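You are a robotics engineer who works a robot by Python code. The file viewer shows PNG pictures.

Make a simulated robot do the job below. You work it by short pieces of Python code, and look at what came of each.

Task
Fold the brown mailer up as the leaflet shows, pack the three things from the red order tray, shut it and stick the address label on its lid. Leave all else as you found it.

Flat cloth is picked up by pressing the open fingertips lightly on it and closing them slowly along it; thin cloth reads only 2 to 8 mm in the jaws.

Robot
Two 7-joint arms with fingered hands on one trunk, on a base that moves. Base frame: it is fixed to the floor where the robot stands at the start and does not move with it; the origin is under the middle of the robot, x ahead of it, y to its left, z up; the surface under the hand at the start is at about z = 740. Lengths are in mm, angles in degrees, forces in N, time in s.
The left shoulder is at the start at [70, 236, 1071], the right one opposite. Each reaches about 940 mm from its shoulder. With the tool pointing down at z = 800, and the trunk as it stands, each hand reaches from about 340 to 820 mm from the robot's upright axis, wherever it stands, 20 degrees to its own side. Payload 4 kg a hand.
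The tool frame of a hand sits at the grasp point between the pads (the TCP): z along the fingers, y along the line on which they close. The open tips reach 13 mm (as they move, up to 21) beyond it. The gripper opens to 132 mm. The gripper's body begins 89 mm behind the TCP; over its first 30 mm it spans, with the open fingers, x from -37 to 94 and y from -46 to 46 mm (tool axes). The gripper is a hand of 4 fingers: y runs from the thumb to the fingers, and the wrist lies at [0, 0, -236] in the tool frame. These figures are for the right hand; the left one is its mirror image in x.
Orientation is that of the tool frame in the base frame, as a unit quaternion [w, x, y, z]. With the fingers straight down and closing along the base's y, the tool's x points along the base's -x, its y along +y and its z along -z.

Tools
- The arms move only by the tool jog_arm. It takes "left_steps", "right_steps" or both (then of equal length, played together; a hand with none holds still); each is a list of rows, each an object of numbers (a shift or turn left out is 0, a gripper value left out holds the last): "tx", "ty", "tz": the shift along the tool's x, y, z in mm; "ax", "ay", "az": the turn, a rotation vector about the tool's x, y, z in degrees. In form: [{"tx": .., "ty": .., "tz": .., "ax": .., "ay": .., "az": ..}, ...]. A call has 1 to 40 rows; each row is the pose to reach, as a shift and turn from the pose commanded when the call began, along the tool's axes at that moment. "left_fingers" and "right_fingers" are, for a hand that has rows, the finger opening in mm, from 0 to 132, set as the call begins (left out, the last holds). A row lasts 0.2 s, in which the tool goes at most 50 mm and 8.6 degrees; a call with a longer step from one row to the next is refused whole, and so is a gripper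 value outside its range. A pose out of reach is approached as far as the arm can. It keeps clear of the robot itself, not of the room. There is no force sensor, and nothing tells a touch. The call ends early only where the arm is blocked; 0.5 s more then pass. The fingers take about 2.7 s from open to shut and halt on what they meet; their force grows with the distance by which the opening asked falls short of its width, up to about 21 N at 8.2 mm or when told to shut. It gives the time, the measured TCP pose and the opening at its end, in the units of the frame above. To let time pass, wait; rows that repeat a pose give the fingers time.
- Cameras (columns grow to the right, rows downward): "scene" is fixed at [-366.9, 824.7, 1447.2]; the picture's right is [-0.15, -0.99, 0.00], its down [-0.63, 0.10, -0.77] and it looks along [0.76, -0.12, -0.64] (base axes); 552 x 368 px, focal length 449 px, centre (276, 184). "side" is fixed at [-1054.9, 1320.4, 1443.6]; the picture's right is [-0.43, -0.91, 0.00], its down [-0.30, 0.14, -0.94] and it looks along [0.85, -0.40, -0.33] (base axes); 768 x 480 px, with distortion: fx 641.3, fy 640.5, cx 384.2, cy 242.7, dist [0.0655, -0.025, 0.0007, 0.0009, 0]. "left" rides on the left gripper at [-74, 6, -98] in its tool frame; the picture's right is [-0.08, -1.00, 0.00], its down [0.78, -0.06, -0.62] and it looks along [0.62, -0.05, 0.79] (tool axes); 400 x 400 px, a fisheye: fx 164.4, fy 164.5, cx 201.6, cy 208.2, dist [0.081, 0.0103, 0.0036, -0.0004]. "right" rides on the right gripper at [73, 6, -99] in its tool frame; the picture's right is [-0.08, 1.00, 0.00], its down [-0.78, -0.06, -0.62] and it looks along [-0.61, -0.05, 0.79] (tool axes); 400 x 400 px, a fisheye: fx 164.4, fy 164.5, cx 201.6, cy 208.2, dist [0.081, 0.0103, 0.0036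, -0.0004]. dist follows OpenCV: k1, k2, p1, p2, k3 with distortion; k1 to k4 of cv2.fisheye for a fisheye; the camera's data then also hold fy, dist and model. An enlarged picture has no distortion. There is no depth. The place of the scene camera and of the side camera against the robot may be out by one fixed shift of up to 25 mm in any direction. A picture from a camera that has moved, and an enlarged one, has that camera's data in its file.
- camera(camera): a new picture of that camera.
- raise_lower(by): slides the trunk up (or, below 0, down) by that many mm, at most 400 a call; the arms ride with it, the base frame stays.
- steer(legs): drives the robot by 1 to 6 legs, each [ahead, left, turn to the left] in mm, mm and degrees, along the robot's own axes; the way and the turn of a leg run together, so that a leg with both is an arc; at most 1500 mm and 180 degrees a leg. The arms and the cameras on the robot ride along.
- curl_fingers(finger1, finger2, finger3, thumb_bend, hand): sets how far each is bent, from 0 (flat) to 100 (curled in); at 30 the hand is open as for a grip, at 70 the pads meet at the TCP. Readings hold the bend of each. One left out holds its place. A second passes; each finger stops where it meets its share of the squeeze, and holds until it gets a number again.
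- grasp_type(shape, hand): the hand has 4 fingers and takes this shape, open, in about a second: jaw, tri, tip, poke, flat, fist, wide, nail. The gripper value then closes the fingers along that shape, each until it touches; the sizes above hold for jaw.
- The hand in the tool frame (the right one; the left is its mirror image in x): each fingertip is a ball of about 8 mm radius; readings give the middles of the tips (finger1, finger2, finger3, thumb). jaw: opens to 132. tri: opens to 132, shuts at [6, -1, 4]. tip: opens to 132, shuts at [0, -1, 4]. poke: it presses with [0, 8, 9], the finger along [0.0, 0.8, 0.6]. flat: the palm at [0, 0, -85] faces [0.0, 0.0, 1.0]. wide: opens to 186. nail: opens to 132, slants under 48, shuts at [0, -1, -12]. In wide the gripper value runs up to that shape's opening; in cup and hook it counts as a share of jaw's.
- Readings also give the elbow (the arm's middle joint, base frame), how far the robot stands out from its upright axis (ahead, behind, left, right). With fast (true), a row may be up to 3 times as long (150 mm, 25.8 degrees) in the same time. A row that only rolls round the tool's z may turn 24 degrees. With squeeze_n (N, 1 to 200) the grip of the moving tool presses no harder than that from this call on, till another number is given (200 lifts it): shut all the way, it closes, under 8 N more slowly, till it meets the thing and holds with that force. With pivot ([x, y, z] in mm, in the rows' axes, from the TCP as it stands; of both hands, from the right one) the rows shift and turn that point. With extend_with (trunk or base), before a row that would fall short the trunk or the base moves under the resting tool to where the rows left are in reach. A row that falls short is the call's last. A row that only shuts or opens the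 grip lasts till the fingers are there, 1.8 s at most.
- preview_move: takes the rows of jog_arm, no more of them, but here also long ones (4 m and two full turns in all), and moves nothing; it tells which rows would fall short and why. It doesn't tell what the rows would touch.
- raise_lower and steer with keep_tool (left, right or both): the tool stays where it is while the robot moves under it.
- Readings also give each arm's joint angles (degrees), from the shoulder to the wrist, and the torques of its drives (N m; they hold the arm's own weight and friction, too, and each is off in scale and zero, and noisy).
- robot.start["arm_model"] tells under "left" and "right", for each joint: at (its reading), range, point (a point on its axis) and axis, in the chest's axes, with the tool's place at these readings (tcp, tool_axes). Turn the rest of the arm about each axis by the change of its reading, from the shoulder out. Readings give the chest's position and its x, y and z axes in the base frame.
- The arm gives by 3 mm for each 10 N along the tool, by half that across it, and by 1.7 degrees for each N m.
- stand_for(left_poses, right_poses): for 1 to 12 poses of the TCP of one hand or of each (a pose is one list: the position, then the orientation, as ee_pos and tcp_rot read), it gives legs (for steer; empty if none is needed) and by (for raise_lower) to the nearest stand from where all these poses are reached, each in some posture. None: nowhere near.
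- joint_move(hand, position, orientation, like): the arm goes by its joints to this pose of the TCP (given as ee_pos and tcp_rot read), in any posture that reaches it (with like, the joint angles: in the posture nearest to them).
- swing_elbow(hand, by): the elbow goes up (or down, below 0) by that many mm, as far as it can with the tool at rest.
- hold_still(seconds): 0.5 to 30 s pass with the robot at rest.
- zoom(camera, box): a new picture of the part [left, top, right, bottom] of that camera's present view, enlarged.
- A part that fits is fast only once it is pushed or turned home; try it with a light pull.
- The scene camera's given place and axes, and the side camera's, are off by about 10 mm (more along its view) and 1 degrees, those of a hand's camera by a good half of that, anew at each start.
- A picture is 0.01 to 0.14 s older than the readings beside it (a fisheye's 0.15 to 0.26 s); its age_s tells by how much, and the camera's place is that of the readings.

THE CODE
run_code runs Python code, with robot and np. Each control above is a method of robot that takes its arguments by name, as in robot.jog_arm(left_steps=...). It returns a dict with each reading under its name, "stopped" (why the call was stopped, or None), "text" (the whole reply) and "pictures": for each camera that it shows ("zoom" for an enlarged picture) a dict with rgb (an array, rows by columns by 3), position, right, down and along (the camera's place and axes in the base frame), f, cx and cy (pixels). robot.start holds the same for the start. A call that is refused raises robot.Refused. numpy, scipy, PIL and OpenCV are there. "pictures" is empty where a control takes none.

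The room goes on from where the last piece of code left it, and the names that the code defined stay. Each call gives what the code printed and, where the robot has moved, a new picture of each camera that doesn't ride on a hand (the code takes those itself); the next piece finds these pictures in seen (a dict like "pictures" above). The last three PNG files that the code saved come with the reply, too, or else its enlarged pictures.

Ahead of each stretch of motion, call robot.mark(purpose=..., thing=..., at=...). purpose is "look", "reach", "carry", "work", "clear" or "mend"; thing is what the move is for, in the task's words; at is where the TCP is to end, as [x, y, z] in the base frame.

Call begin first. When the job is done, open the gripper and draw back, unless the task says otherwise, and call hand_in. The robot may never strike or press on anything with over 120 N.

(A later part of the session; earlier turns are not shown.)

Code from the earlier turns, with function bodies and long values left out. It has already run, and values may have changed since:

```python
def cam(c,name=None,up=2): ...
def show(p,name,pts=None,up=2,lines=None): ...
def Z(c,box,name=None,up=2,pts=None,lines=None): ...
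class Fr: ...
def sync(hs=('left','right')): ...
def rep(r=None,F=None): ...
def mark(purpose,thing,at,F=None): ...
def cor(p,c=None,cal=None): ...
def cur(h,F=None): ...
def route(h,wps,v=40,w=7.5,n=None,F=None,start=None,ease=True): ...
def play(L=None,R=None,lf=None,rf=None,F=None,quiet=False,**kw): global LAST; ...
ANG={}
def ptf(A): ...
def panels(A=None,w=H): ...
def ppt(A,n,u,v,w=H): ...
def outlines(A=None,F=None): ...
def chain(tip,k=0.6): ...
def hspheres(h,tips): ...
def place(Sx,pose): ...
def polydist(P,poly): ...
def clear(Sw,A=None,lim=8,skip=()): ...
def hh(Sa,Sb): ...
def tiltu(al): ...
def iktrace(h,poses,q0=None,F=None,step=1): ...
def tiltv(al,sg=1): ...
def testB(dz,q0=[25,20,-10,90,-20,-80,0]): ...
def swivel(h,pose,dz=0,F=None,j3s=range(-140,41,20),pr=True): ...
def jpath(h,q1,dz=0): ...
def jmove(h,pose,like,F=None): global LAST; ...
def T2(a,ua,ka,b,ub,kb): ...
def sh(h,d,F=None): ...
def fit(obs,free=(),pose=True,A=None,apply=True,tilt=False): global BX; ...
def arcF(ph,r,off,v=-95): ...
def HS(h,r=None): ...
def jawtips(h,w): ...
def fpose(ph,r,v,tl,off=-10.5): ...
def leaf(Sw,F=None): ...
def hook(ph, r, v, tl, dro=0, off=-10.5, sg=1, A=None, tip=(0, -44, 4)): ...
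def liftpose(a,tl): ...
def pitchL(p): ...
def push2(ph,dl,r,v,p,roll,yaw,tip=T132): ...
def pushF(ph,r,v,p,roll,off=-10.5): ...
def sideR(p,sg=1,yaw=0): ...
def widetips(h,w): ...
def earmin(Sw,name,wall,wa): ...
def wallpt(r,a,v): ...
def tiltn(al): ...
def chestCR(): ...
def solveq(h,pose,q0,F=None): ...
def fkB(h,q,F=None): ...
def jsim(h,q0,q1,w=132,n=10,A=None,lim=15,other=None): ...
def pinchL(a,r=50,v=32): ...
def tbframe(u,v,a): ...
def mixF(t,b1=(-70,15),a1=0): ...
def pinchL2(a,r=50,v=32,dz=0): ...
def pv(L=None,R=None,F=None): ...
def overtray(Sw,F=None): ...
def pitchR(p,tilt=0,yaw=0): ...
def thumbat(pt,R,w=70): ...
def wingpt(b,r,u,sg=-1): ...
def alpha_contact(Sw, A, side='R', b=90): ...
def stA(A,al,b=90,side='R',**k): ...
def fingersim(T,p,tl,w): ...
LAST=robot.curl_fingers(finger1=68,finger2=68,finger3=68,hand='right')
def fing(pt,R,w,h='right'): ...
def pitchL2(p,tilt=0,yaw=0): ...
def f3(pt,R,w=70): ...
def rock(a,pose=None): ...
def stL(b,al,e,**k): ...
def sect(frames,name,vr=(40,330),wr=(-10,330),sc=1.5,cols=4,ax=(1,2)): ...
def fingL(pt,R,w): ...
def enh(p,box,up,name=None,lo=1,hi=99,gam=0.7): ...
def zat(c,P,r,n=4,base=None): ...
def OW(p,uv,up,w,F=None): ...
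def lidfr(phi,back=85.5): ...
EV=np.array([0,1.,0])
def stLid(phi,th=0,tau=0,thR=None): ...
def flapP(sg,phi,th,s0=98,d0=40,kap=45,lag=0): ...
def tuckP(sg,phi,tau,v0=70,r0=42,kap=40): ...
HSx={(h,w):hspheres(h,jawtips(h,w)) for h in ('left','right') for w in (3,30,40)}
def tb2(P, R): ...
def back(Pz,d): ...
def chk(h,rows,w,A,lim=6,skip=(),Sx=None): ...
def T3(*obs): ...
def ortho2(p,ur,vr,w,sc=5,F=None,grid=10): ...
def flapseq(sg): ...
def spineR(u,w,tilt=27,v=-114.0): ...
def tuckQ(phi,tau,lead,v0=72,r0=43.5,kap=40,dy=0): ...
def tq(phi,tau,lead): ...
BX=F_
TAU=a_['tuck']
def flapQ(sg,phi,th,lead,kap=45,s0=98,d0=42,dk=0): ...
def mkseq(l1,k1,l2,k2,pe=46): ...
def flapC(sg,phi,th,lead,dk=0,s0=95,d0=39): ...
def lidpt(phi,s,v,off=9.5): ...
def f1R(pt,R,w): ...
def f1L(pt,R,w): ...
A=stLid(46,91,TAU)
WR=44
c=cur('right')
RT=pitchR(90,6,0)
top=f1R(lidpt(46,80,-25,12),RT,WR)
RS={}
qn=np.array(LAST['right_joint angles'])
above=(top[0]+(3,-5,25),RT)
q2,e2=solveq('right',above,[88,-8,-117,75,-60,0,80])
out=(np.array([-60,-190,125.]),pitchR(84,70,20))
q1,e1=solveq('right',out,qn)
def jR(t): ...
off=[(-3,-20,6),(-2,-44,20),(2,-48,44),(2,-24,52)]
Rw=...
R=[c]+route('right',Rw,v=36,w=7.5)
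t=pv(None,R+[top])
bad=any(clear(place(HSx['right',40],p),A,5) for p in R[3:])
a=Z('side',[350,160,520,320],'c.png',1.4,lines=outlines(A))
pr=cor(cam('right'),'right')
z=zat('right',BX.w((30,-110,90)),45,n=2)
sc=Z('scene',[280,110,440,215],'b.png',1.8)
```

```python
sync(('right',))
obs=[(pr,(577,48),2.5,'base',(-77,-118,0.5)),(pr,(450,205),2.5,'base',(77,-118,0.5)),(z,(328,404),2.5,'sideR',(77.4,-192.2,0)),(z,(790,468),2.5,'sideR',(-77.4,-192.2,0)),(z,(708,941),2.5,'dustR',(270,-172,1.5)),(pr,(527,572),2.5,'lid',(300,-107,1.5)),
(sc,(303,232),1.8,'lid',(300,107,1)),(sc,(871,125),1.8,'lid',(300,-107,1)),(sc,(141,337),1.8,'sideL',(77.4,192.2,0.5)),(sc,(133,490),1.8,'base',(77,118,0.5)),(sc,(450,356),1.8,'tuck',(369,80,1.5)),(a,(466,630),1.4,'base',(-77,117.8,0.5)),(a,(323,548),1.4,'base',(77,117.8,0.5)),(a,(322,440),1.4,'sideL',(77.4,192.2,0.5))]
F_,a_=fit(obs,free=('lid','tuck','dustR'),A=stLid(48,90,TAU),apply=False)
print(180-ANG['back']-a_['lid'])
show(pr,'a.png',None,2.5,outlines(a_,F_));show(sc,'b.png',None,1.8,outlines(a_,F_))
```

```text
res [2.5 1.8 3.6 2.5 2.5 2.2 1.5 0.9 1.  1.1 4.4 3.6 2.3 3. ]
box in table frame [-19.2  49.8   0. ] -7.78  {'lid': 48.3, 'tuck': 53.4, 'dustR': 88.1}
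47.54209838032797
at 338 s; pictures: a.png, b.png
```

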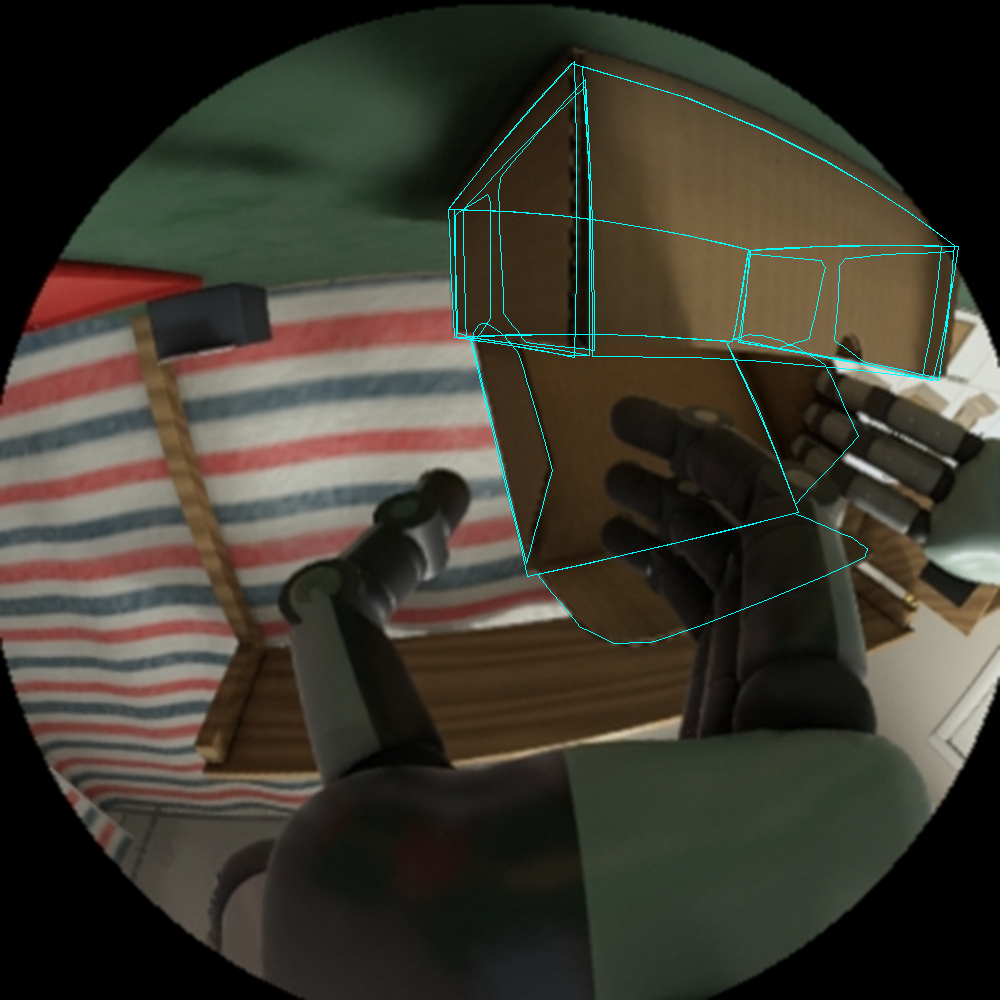

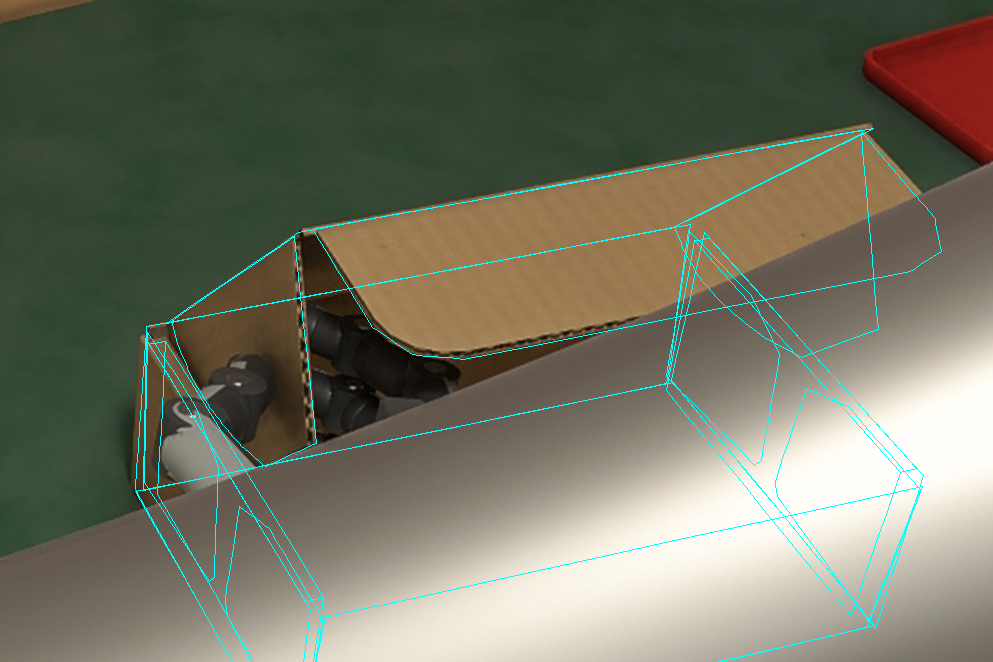

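```python
BX=F_;A=stLid(47.5,90,TAU,88)
_play=play
def play(L=None,R=None,lf=None,rf=None,F=None,quiet=False,**kw):
    r=_play(L,R,lf,rf,F,True,**kw)
    sh=[l for l in r['text'].split('\n') if 'out of reach' in l]
    if sh:
        print(sh);sync([h for h in ('left','right') if any(h in l for l in sh)]);rep(F=F);raise RuntimeError('short')
    if not quiet: rep(F=F)
    return r
c=cur('right');qn=np.array(LAST['right_joint angles'])
top=f1R(lidpt(47.5,80,-25,12),RT,WR);above=(top[0]+(3,-5,25),RT)
out=(np.array([-56,-186,124.]),pitchR(86,70,18))
q1,e1=solveq('right',out,qn);q2,e2=solveq('right',above,[88,-8,-117,75,-60,0,80]);print(q1.round(0),e1)
off=[(-3,-24,8),(-2,-48,22),(2,-52,46),(2,-26,54)]
Rw=[(np.array([-62,-150,122.]),pitchR(88,77,18)),out]+[(jR(t)[0]+o,jR(t)[1]) for t,o in zip((.2,.4,.6,.8),off)]+[above]
R=route('right',Rw,v=36,w=7.5)
t=pv(None,R+[top]);print(len(R),t);chk('right',R,WR,A,9)
bad=any(clear(place(HSx['right',40],p),A,4) for p in R)
if 'every row' in t and not bad:
    mark('reach','top of the lid',top[0])
    play(R=R)
a=Z('side',[350,160,520,320],'c.png',1.4,lines=outlines(A))
pr=cor(cam('right'),'right'); show(pr,'a.png',None,2.5,outlines(A))
```

```text
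[  90.    6. -147.  131.  -19. -104.   71.] 0.009462097043253728
14 every row is in reach
  right 3 [ -21. -153.  104.] {'earFR': ('f1', 3.8), 'sideR': ('f1', 0.4), 'spineR': ('f1', 0.4), 'innerR': ('f1', 5.3), 'dustR': ('f3', -6.1)}
  right 4 [  11. -137.  101.] {'earFR': ('f1', 2.9), 'sideR': ('tip1', -5.2), 'spineR': ('tip1', -7.6), 'innerR': ('tip1', -6.2), 'dustR': ('tip2', -9.3)}
  right 5 [  46. -128.  103.] {'lid': ('f3', -8.8), 'earBR': ('tip1', 2.3), 'sideR': ('tip1', 2.2), 'spineR': ('tip1', -3.2), 'innerR': ('tip1', -3.2), 'dustR': ('f3', -11.9)}
  right 6 [  74. -123.  119.] {'lid': ('f2', -7.7), 'tuck': ('body', 8.0), 'dustR': ('f1', -11.0)}
  right 7 [  90. -118.  141.] {'lid': ('f1', 2.2), 'dustR': ('f1', 8.4)}
at 338 s; pictures: scene, side, c.png, a.png
```

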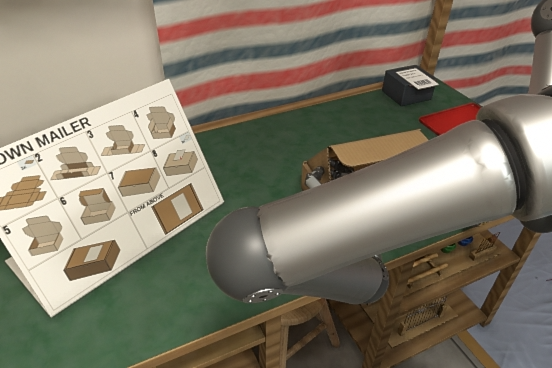

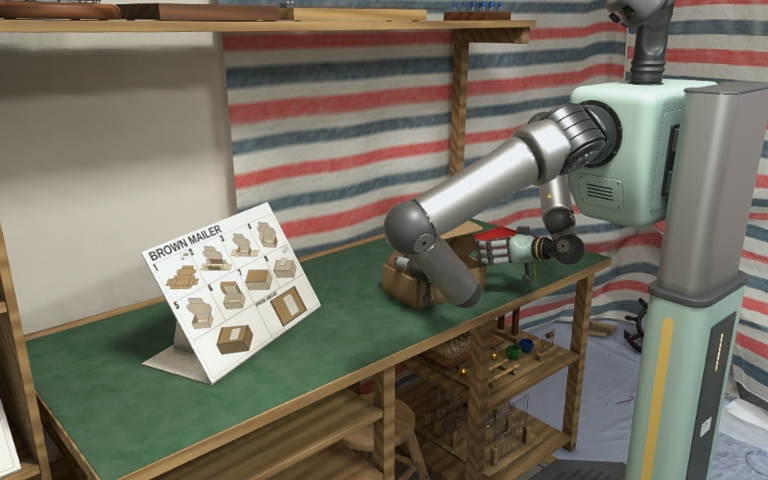

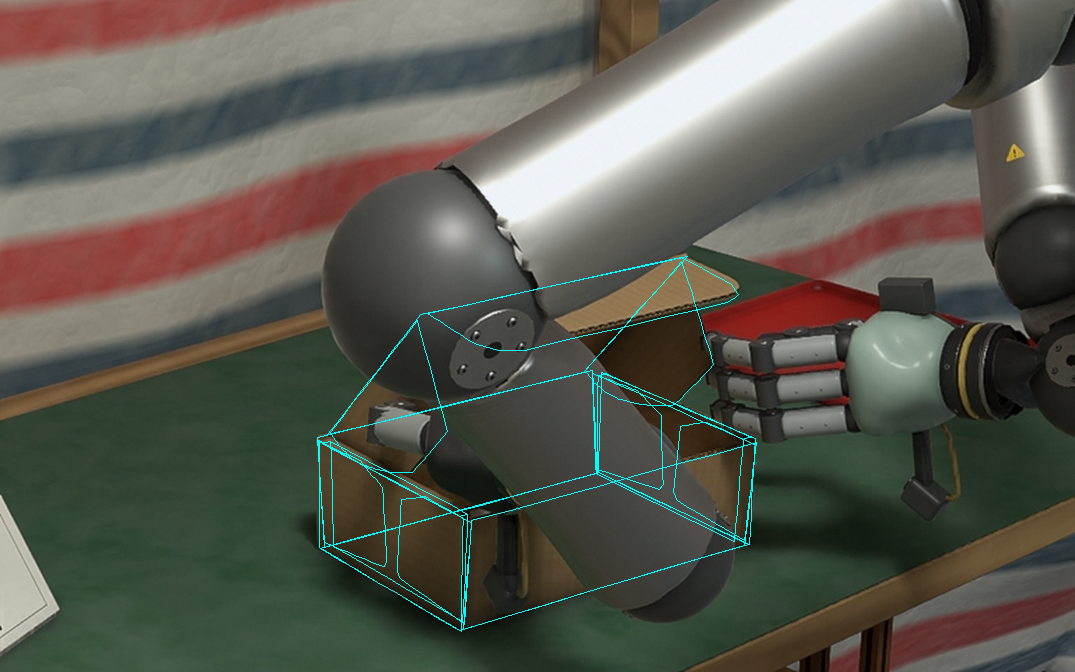

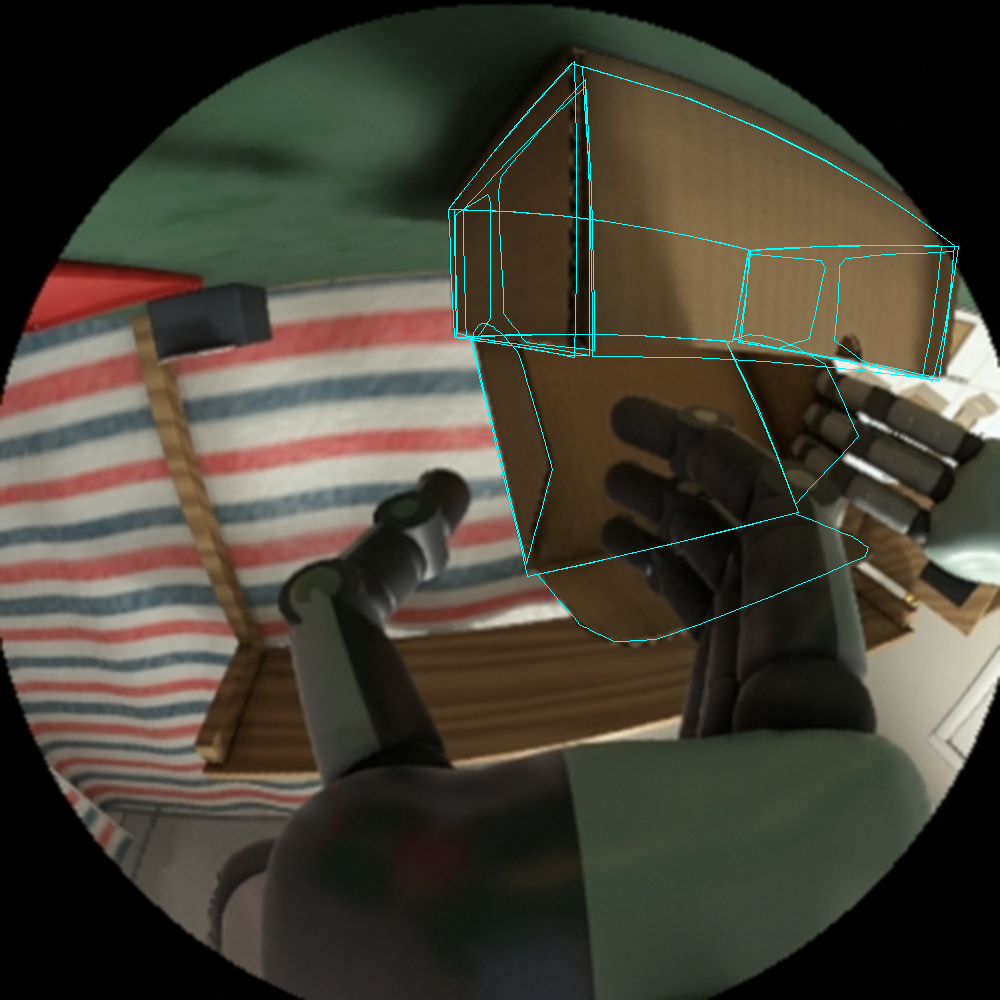

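```python
q1=np.array([79.,16,-132,132,-58,-106,90])
off=[(-3,-24,10),(-2,-48,24),(2,-52,48),(2,-28,56)]
Rw=[(np.array([-62,-150,122.]),pitchR(88,77,18)),out]+[(jR(t)[0]+o,jR(t)[1]) for t,o in zip((.2,.4,.6,.8),off)]+[above]
R=route('right',Rw,v=36,w=7.5)
t=pv(None,R+[top]);print(len(R),t);chk('right',R,WR,A,9)
bad=any(clear(place(HSx['right',40],p),A,4) for p in R)
if 'every row' in t and not bad:
    mark('reach','top of the lid',top[0])
    play(R=R)
a=Z('side',[350,160,520,320],'c.png',1.4,lines=outlines(A))
pr=cor(cam('right'),'right'); show(pr,'a.png',None,2.5,outlines(A))
```

```text
14 every row is in reach
left tcp [-15.5 108.1 117.9] err [0.9 1.3 0.2] [-0.8 -0.1  0.2] w 0.6 q [  43   64 -114  118   65  -18  -53] elb [-381.  364.  354.]
   tips [[-14.5, 102.6, 93.2], [-11.4, 103.0, 116.1], [-8.9, 99.7, 138.4], [-11.1, 116.5, 118.8]]
right tcp [ 63.  -60.1 174.2] err [-0.8 -0.1 -1.3] [ 0.2  0.6 -0.1] w 44.3 q [ 104   -3 -112   75  -71   13   86] elb [ -67. -319.  563.]
   tips [[40.8, -30.1, 167.0], [63.5, -31.0, 169.6], [86.8, -30.8, 170.4], [63.8, -91.9, 170.8]]
at 341 s; pictures: scene, side, c.png, a.png
```

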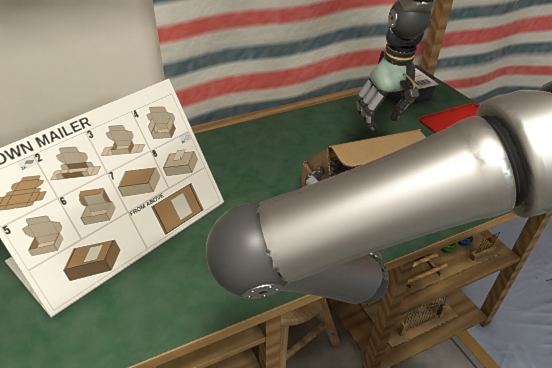

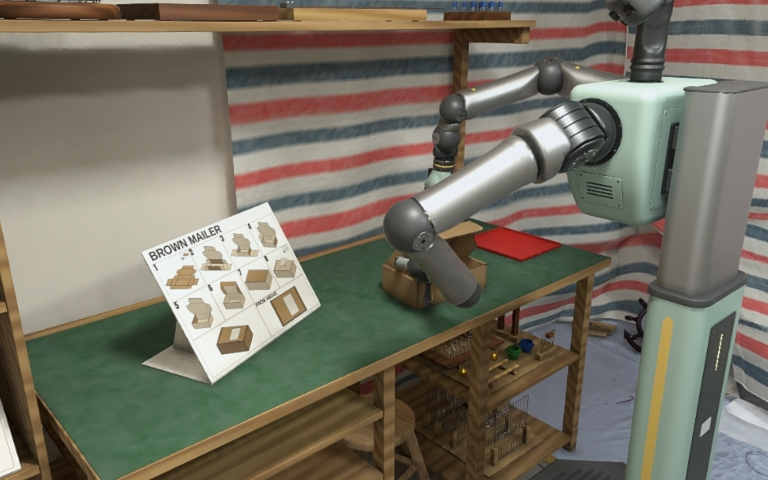

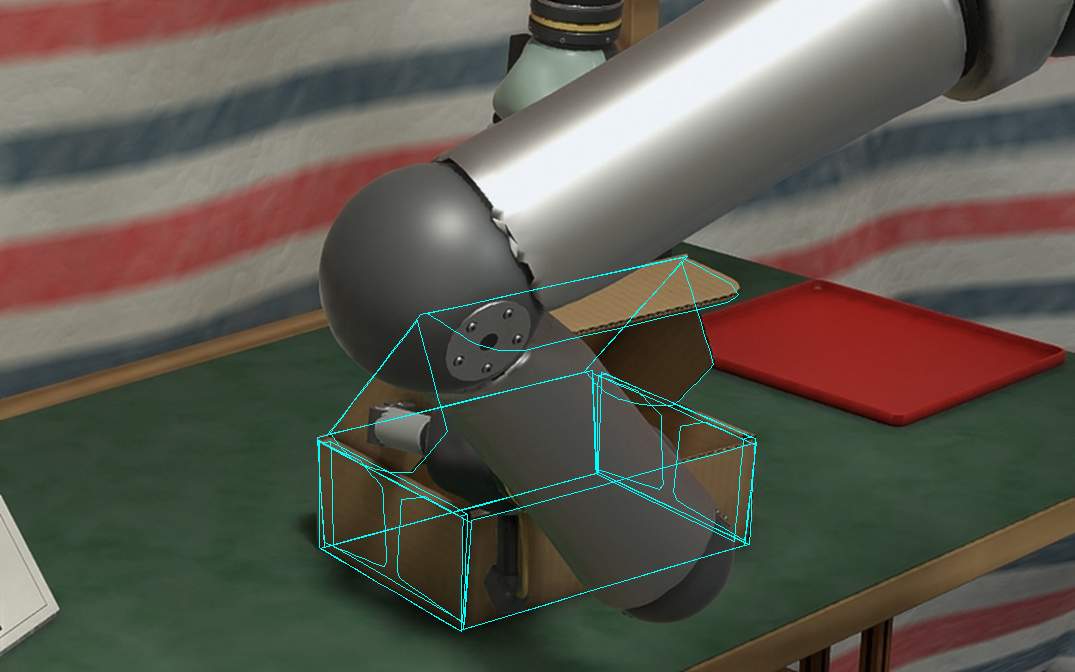

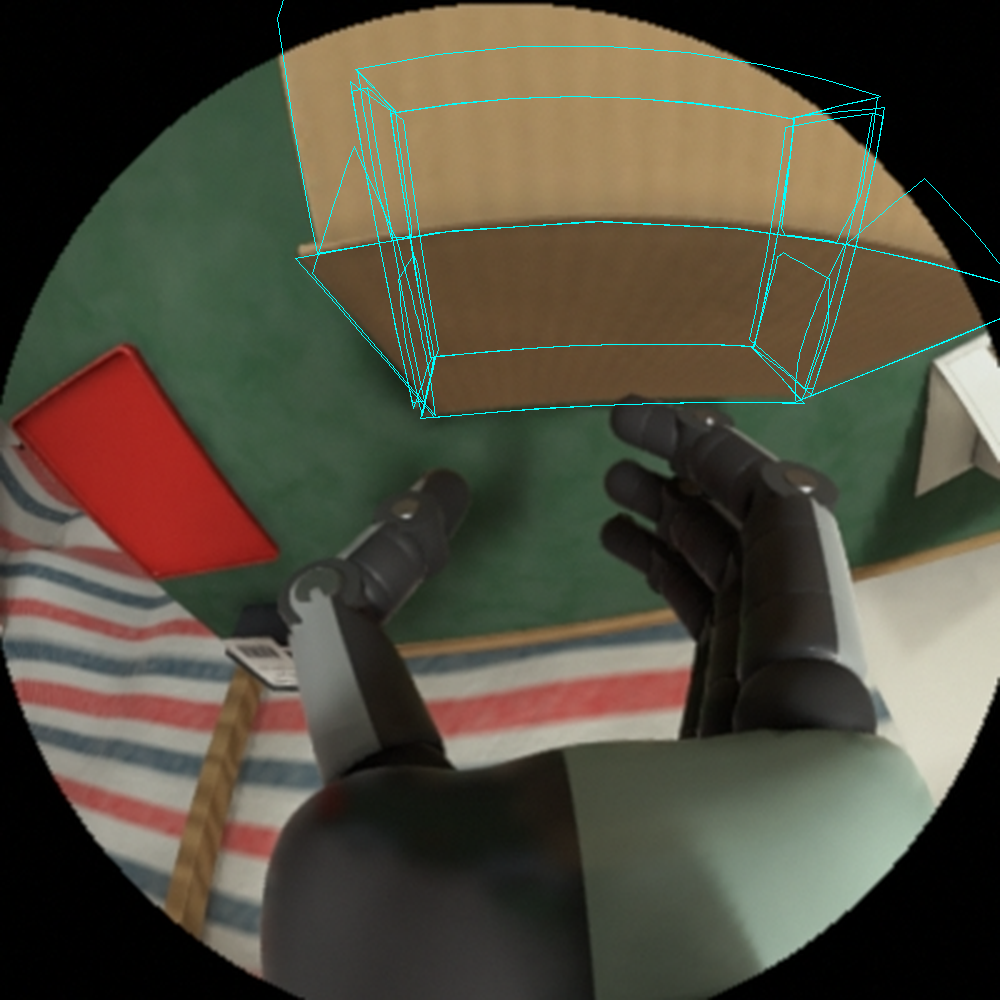

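```python
def tuckpt(phi,tau,r,v,off=9.5):
    H_,el,en=lidfr(phi,ANG['back']);t=np.radians(tau);f=el*np.cos(t)+en*np.sin(t);m=en*np.cos(t)-el*np.sin(t)
    return H_+149*el+r*f+v*EV-off*m
c=cur('left');print(c[0].round(0),c[1][:,2].round(2),c[1][:,1].round(2))
WLf=36
RL1=pitchL2(90,70,-6);RL2=pitchL2(90,80,-2)
cs=[(44,54,55,RL1),(40,66,53,pitchL2(90,73,-5)),(36,80,49,pitchL2(90,76,-4)),(32,92,44,pitchL2(90,79,-3)),(28,101,39,RL2)]
CL=[f1L(tuckpt(p,t,r,12),R_,WLf) for p,t,r,R_ in cs]
pre=f1L(tuckpt(46,54,55,12,24),RL1,WLf)
Lw=[(c[0]-20*c[1][:,2],c[1]),(np.array([-78,124,122.]),pitchL2(90,80,-16)),(np.array([-84,172,140.]),pitchL2(88,72,-18)),(np.array([-80,165,200.]),pitchL2(88,68,-16)),(np.array([-78,105,216.]),pitchL2(90,68,-10)),pre]
L=[c]+route('left',Lw,v=34)
LC=route('left',CL,v=12,start=pre)
print(len(L),len(LC),pv(L+LC));chk('left',L[2:],WLf,A,7)
for (p,t,r,_),P_ in zip(cs,CL):
    Sw=place(hspheres('left',jawtips('left',WLf)),P_);Sr=place(hspheres('right',jawtips('right',WR)),f1R(lidpt(p,80,-25),RT,WR))
    print(p,t,P_[0].round(0),clear(Sw[Sw[:,4]!=10],stLid(p,88,t),8),hh(Sw,Sr),clear(Sr[Sr[:,4]!=10],stLid(p,88,t),8))
iktrace('left',L+LC,step=3)
```

```text
[-16. 107. 118.] [ 0.97 -0.15 -0.17] [-0.18 -0.97 -0.18]
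12 9 left hand would fall short: row 9, 10, 11, 12, 13, 14, 15, 16 (row 9: joint 4 at its end (1 is at the shoulder); short by 15.0 mm and 2.0 degrees; another posture of the arm reaches the last pose; with extend_with the robot looks 
  left 6 [-78. 112. 215.] {'tuck': ('tip1', 4.7)}
44 54 [-73.  38. 203.] {'tuck': ('f1', 3.1)} ('f3', 'cam', 38.9) {'lid': ('f1', 4.3)}
40 66 [-78.  38. 181.] {'tuck': ('f1', 4.7)} ('f3', 'cam', 47.3) {'lid': ('f1', 4.7)}
36 80 [-76.  38. 160.] {'tuck': ('f1', 6.0)} ('f3', 'cam', 54.5) {'lid': ('f1', 5.1)}
32 92 [-72.  38. 145.] {'tuck': ('thtip', 5.1)} ('f3', 'cam', 59.0) {'lid': ('f1', 5.5)}
28 101 [-68.  38. 135.] {'lid': ('tip3', 7.0), 'tuck': ('thtip', 1.1)} ('tip3', 'f1', 57.3) {'lid': ('f1', 5.8)}
0 e0.0 m26 [  6  65 -68 118  47 -11 -57] [-464.  344.  326.]
3 e0.0 m22 [ -7  75 -61 122  47   1 -43] [-496.  365.  382.]
6 e0.0 m11 [  5  99 -65 133  36  -6 -26] [-488.  383.  525.]
9 e27.6 m0 [-66 112  -2 144  60 -30 -34] [-369.  375.  519.]
12 e58.7 m0 [-66 131  -2 144  68 -41 -25] [-272.  328.  558.]
15 e77.0 m0 [-66 114  -1 144  57 -32 -30] [-354.  370.  525.]
18 e0.0 m10 [-24  47 -42 134  44 -17 -76] [-565.  266.  254.]
20 e0.0 m14 [-18  47 -50 130  49 -14 -74] [-546.  268.  247.]
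at 341 s; pictures: scene, side
```

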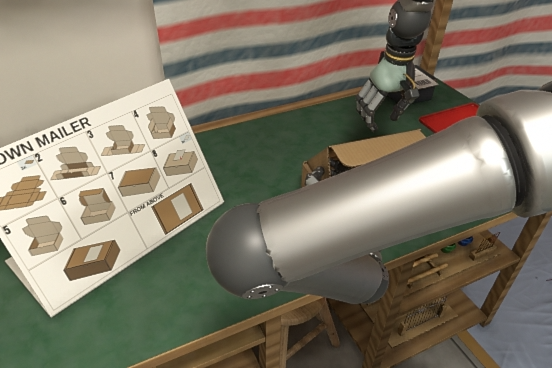

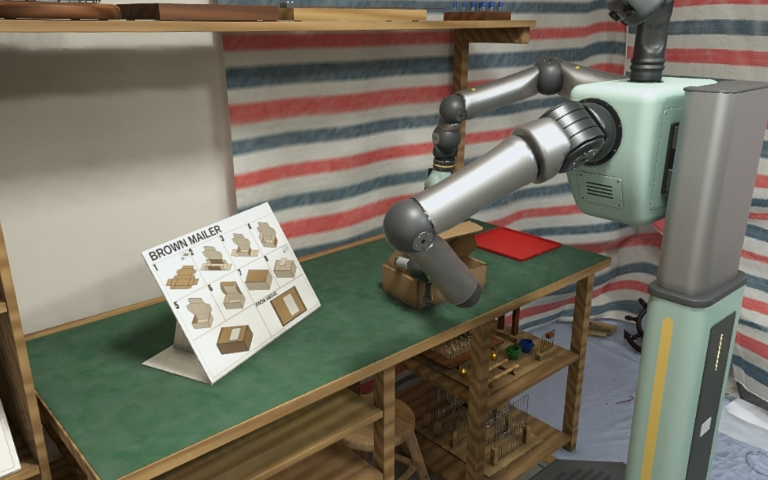

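```python
RL1=pitchL2(90,85,-3);RL2=pitchL2(90,86,2)
cs=[(32,54,55,RL1),(31.5,68,53,pitchL2(90,85,-1)),(31,82,49,pitchL2(90,86,1)),(30,93,45,RL2),(28,101,40,RL2)]
CL=[f1L(tuckpt(p,t,r,12),R_,WLf) for p,t,r,R_ in cs]
pre=f1L(tuckpt(32,54,55,12,21),RL1,WLf)
Lw1=[(c[0]-20*c[1][:,2],c[1]),(np.array([-85,118,122.]),pitchL2(90,82,-14)),(np.array([-135,112,132.]),pitchL2(90,84,-14))]
Lw2=[(np.array([-140,88,172.]),pitchL2(90,86,-12)),(pre[0]+(-14,14,4),pitchL2(90,86,-6)),pre]
L=[c]+route('left',Lw1+Lw2,v=26)
LC=route('left',CL,v=10,start=pre)
n=len(L)
# right: touch the lid while the left opens, lower it once the left fingers are out
phis=np.interp(np.arange(n),[0,2,5,n-3,n-1],[47.5,47.5,47,33,32]);offs=np.interp(np.arange(n),[0,2,n],[22,9.5,9.5])
R=[f1R(lidpt(p,80,-25,o),RT,WR) for p,o in zip(phis,offs)]
print(len(L),len(LC),pv(L+LC,R+[R[-1]]*len(LC)));chk('left',L[2:],WLf,lambda i:stLid(phis[i+2],88,TAU),9)
for (p,t,r,_),P_ in zip(cs,CL):
    Sw=place(hspheres('left',jawtips('left',WLf)),P_)
    print(p,t,P_[0].round(0),clear(Sw[Sw[:,4]!=10],stLid(p,88,t),10))
iktrace('left',L+LC,step=3)
```

```text
12 7 every row is in reach
32 54 [-99.  38. 167.] {'tuck': ('f1', 2.7)}
31.5 68 [-94.  38. 153.] {'tuck': ('f1', 4.3)}
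31 82 [-86.  38. 144.] {'tuck': ('f1', 5.4)}
30 93 [-79.  38. 138.] {'tuck': ('f1', 6.0)}
28 101 [-73.  38. 134.] {'tuck': ('tip2', 5.1)}
0 e0.0 m26 [  6  65 -68 118  47 -11 -57] [-464.  344.  326.]
3 e0.0 m22 [-10  70 -57 122  48  -2 -51] [-504.  353.  353.]
6 e0.0 m18 [-20  74 -59 126  58   8 -52] [-525.  358.  375.]
9 e0.0 m7 [-25  63 -54 137  57   0 -69] [-552.  327.  324.]
12 e0.0 m8 [-24  51 -50 136  53  -6 -77] [-567.  281.  270.]
15 e0.0 m14 [-24  44 -48 130  52  -4 -78] [-574.  251.  244.]
18 e0.0 m18 [-23  39 -46 126  50  -4 -78] [-571.  228.  225.]
at 341 s; pictures: scene, side
```

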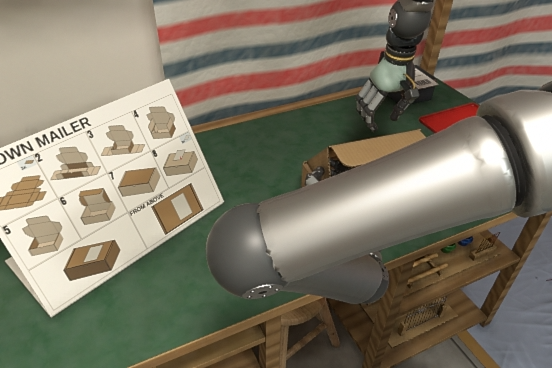

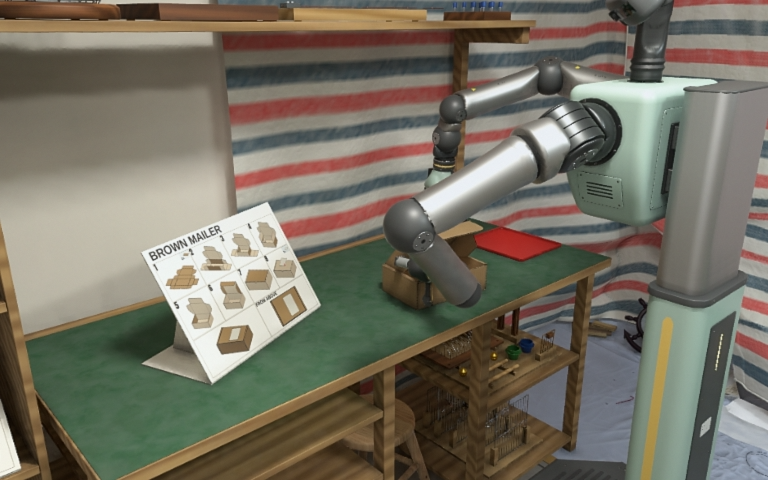

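```python
mark('work','lid of the mailer',R[-1][0])
play(R=route('right',[R[2]],n=3),quiet=True)
R[0]=R[1]=R[2]
play(L=L,R=R,lf=WLf)
A=stLid(32,88,TAU)
a=Z('side',[350,180,520,330],'c.png',1.4,lines=outlines(A))
pr=cor(cam('right'),'right'); show(pr,'a.png',None,2.5,outlines(A))
pl=cor(cam('left'),'left'); show(pl,'b.png',None,2.5,outlines(A))
```

```text
left tcp [-104.4   39.7  176.9] err [-1.2  1.6 -0.3] [-0.1 -0.  -0.1] w 37.2 q [ 10  56 -94 136  79 -10 -78] elb [-457.  326.  273.]
   tips [[-102.4, 13.8, 154.1], [-99.4, 13.1, 176.1], [-98.9, 13.8, 200.1], [-99.6, 67.7, 176.4]]
right tcp [ 42.4 -54.3 134.8] err [-0.8  0.7  0.9] [ 0.4  0.5 -0.1] w 44.3 q [ 100   -4 -114   77  -68   10   90] elb [ -63. -318.  540.]
   tips [[20.3, -24.3, 127.7], [42.9, -25.2, 130.4], [66.2, -25.0, 131.1], [43.3, -86.1, 131.3]]
at 346 s; pictures: scene, side, c.png, a.png, b.png
```

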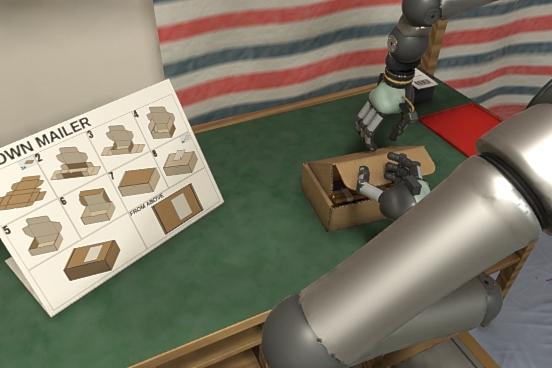

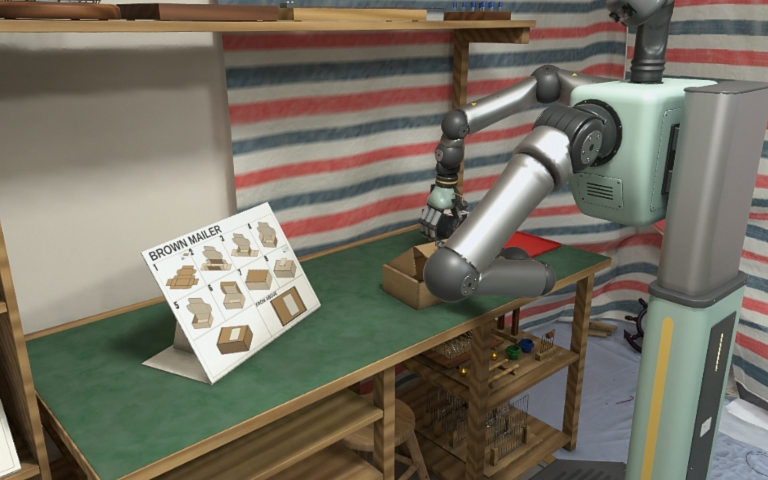

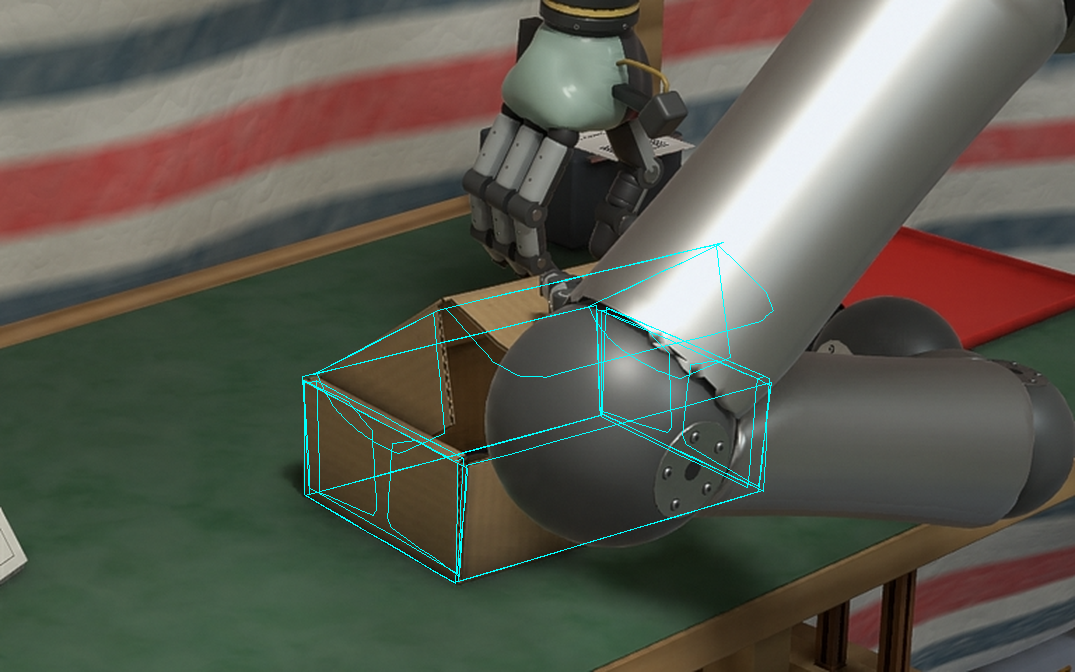

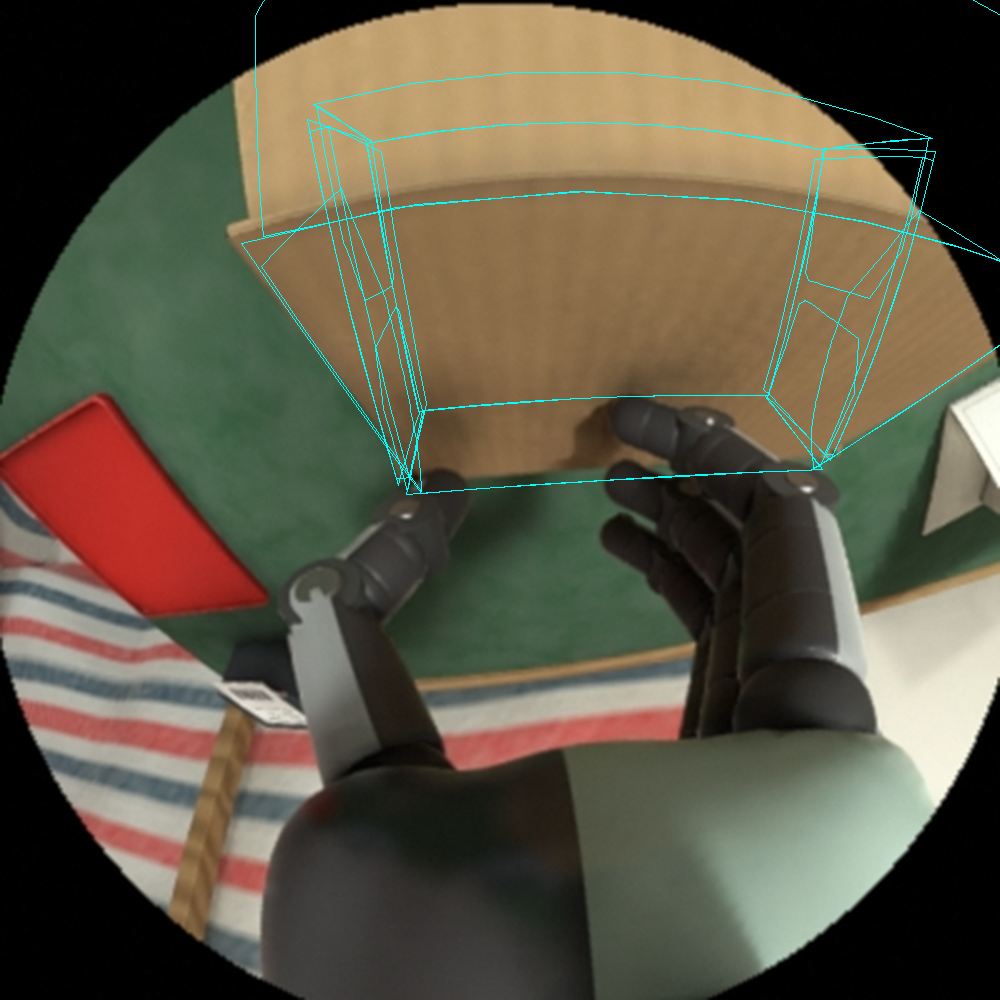

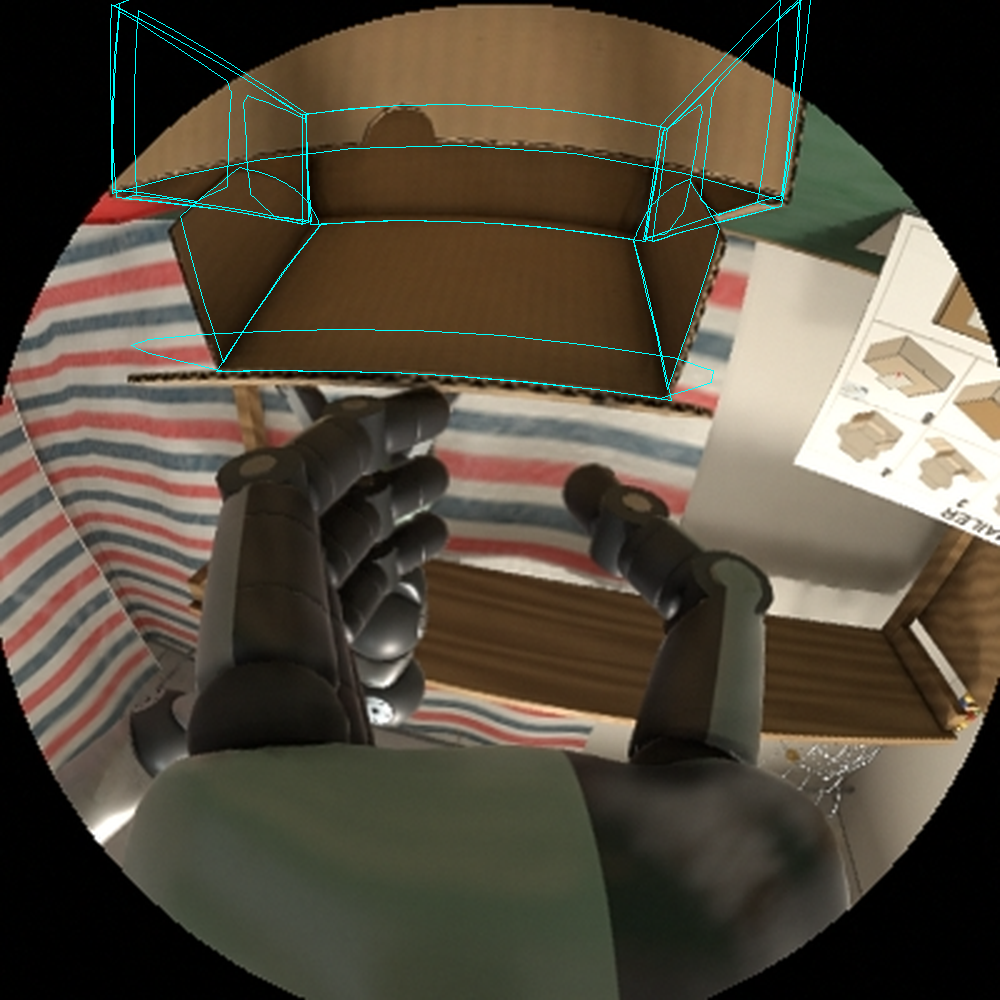

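```python
sc=Z('scene',[290,130,450,236],'c.png',2)
obs=[(pl,(792,203),2.5,'front',(-150,114.5,1.5)),(pl,(633,238),2.5,'back',(151,106,3)),(pl,(318,224),2.5,'back',(151,-106,3)),(pl,(726,233),2.5,'dustL',(270,172,1.5)),(pl,(170,228),2.5,'dustR',(270,-172,1.5)),(pl,(400,145),2.5,'front',(-150,0,1.5)),
(pr,(229,227),2.5,'lid',(300,-107,1)),(a,(443,300),1.4,'lid',(300,107,1)),(a,(457,582),1.4,'base',(-77,117.8,0.5)),(a,(304,494),1.4,'base',(77,117.8,0.5)),(a,(452,424),1.4,'dustL',(270,172,1.5)),(a,(466,463),1.4,'front',(-150,114.5,1.5))]
F_,a_=fit(obs,free=('lid','back','front'),A=stLid(34,88,TAU),apply=False)
print(180-a_['back']-a_['lid'])
for t in (48,52):
    a_['tuck']=t
show(sc,'c.png',None,2,outlines(a_,F_));show(pl,'b.png',None,2.5,outlines(a_,F_))
```

```text
res [3.2 1.1 1.1 3.  0.6 1.  1.5 1.8 2.  1.1 2.5 2.3]
box in table frame [-18.8  49.5   0. ] -7.95  {'lid': 56.8, 'back': 89.3, 'front': 84.2}
33.98608872862534
at 346 s; pictures: c.png, b.png
```

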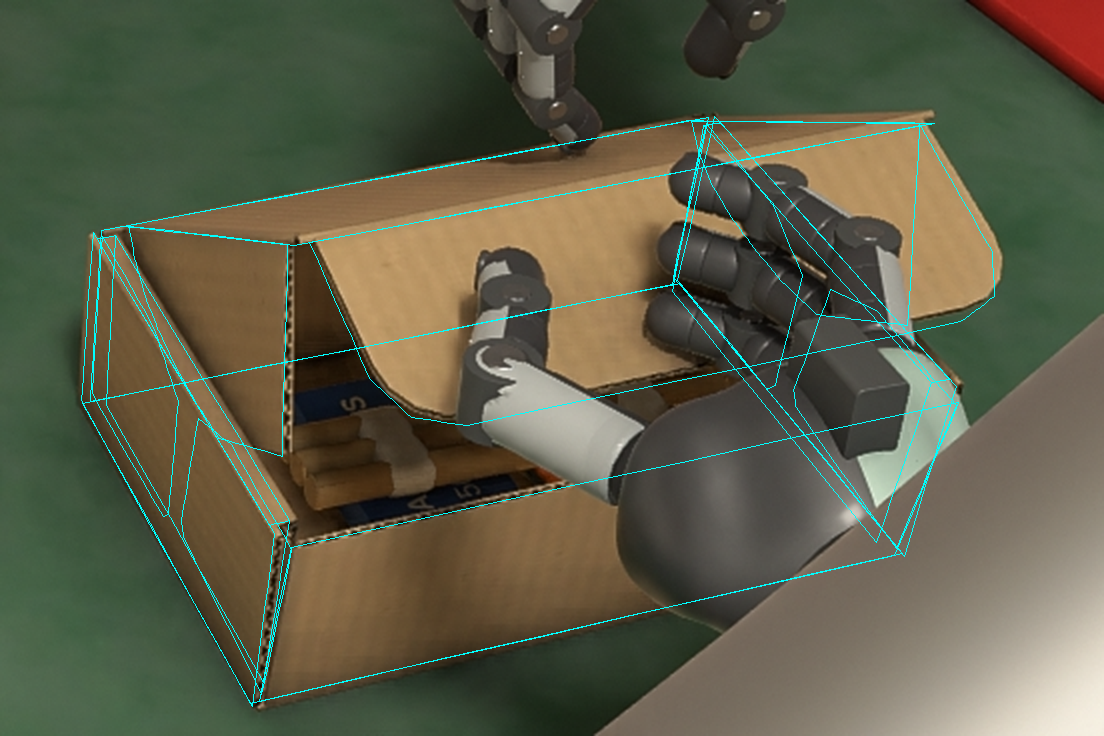

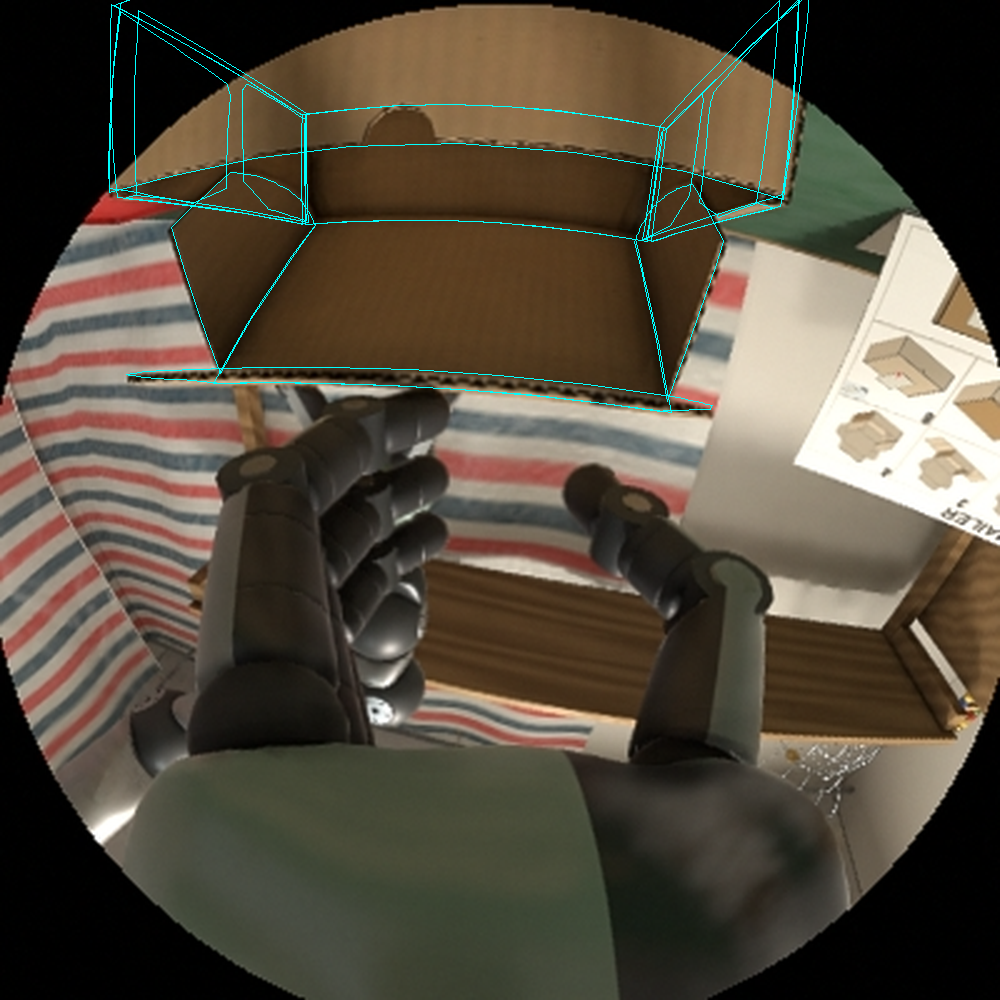

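```python
BX=F_;ANG.update(back=87.5,front=84.5)
r0_=cur('right')
def Rlid(phi,dv=0): return (r0_[0]+lidpt(phi,80,0)-lidpt(34,80,0),r0_[1])
cs=[(34,54,55,RL1),(33,68,53,pitchL2(90,85,-1)),(31.5,82,49,pitchL2(90,86,1)),(30,94,45,RL2),(29,103,42,RL2)]
CL=[f1L(tuckpt(p,t,r,4),R_,WLf) for p,t,r,R_ in cs]
n=9;L=route('left',CL,n=n);R=[Rlid(p) for p in np.interp(np.arange(n),[0,1,n-1],[34,34,29])]
print(pv(L,R),[x[0].round(0).tolist() for x in L])
mark('work','tuck flap of the lid',CL[-1][0])
play(L=L,R=R)
A=stLid(29,88,103)
sc=Z('scene',[290,130,450,236],'c.png',2,lines=outlines(A))
pl=cor(cam('left'),'left'); show(pl,'b.png',None,2.5,outlines(A))
a=Z('side',[370,220,470,320],'a.png',1.4,lines=outlines(A))
```

```text
every row is in reach [[-103.0, 34.0, 176.0], [-101.0, 30.0, 173.0], [-99.0, 30.0, 166.0], [-97.0, 30.0, 158.0], [-94.0, 30.0, 151.0], [-89.0, 30.0, 145.0], [-84.0, 30.0, 139.0], [-79.0, 30.0, 136.0], [-76.0, 30.0, 134.0]]
left tcp [-77.4  29.9 133.5] err [-1.4  0.  -0.7] [-0.2  0.2 -0.1] w 37.1 q [ -2  46 -76 125  72  -9 -78] elb [-489.  274.  222.]
   tips [[-73.6, 4.8, 109.6], [-70.2, 3.8, 132.9], [-70.0, 4.6, 156.8], [-75.0, 58.2, 133.0]]
right tcp [ 38.6 -54.4 130.6] err [0.1 0.3 2.2] [ 0.2  0.2 -0.2] w 44.6 q [ 100   -4 -114   78  -68    9   91] elb [ -61. -316.  536.]
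   tips [[16.5, -24.4, 123.3], [39.1, -25.3, 126.1], [62.4, -25.1, 126.9], [39.5, -86.2, 127.2]]
at 348 s; pictures: scene, side, c.png, b.png, a.png
```

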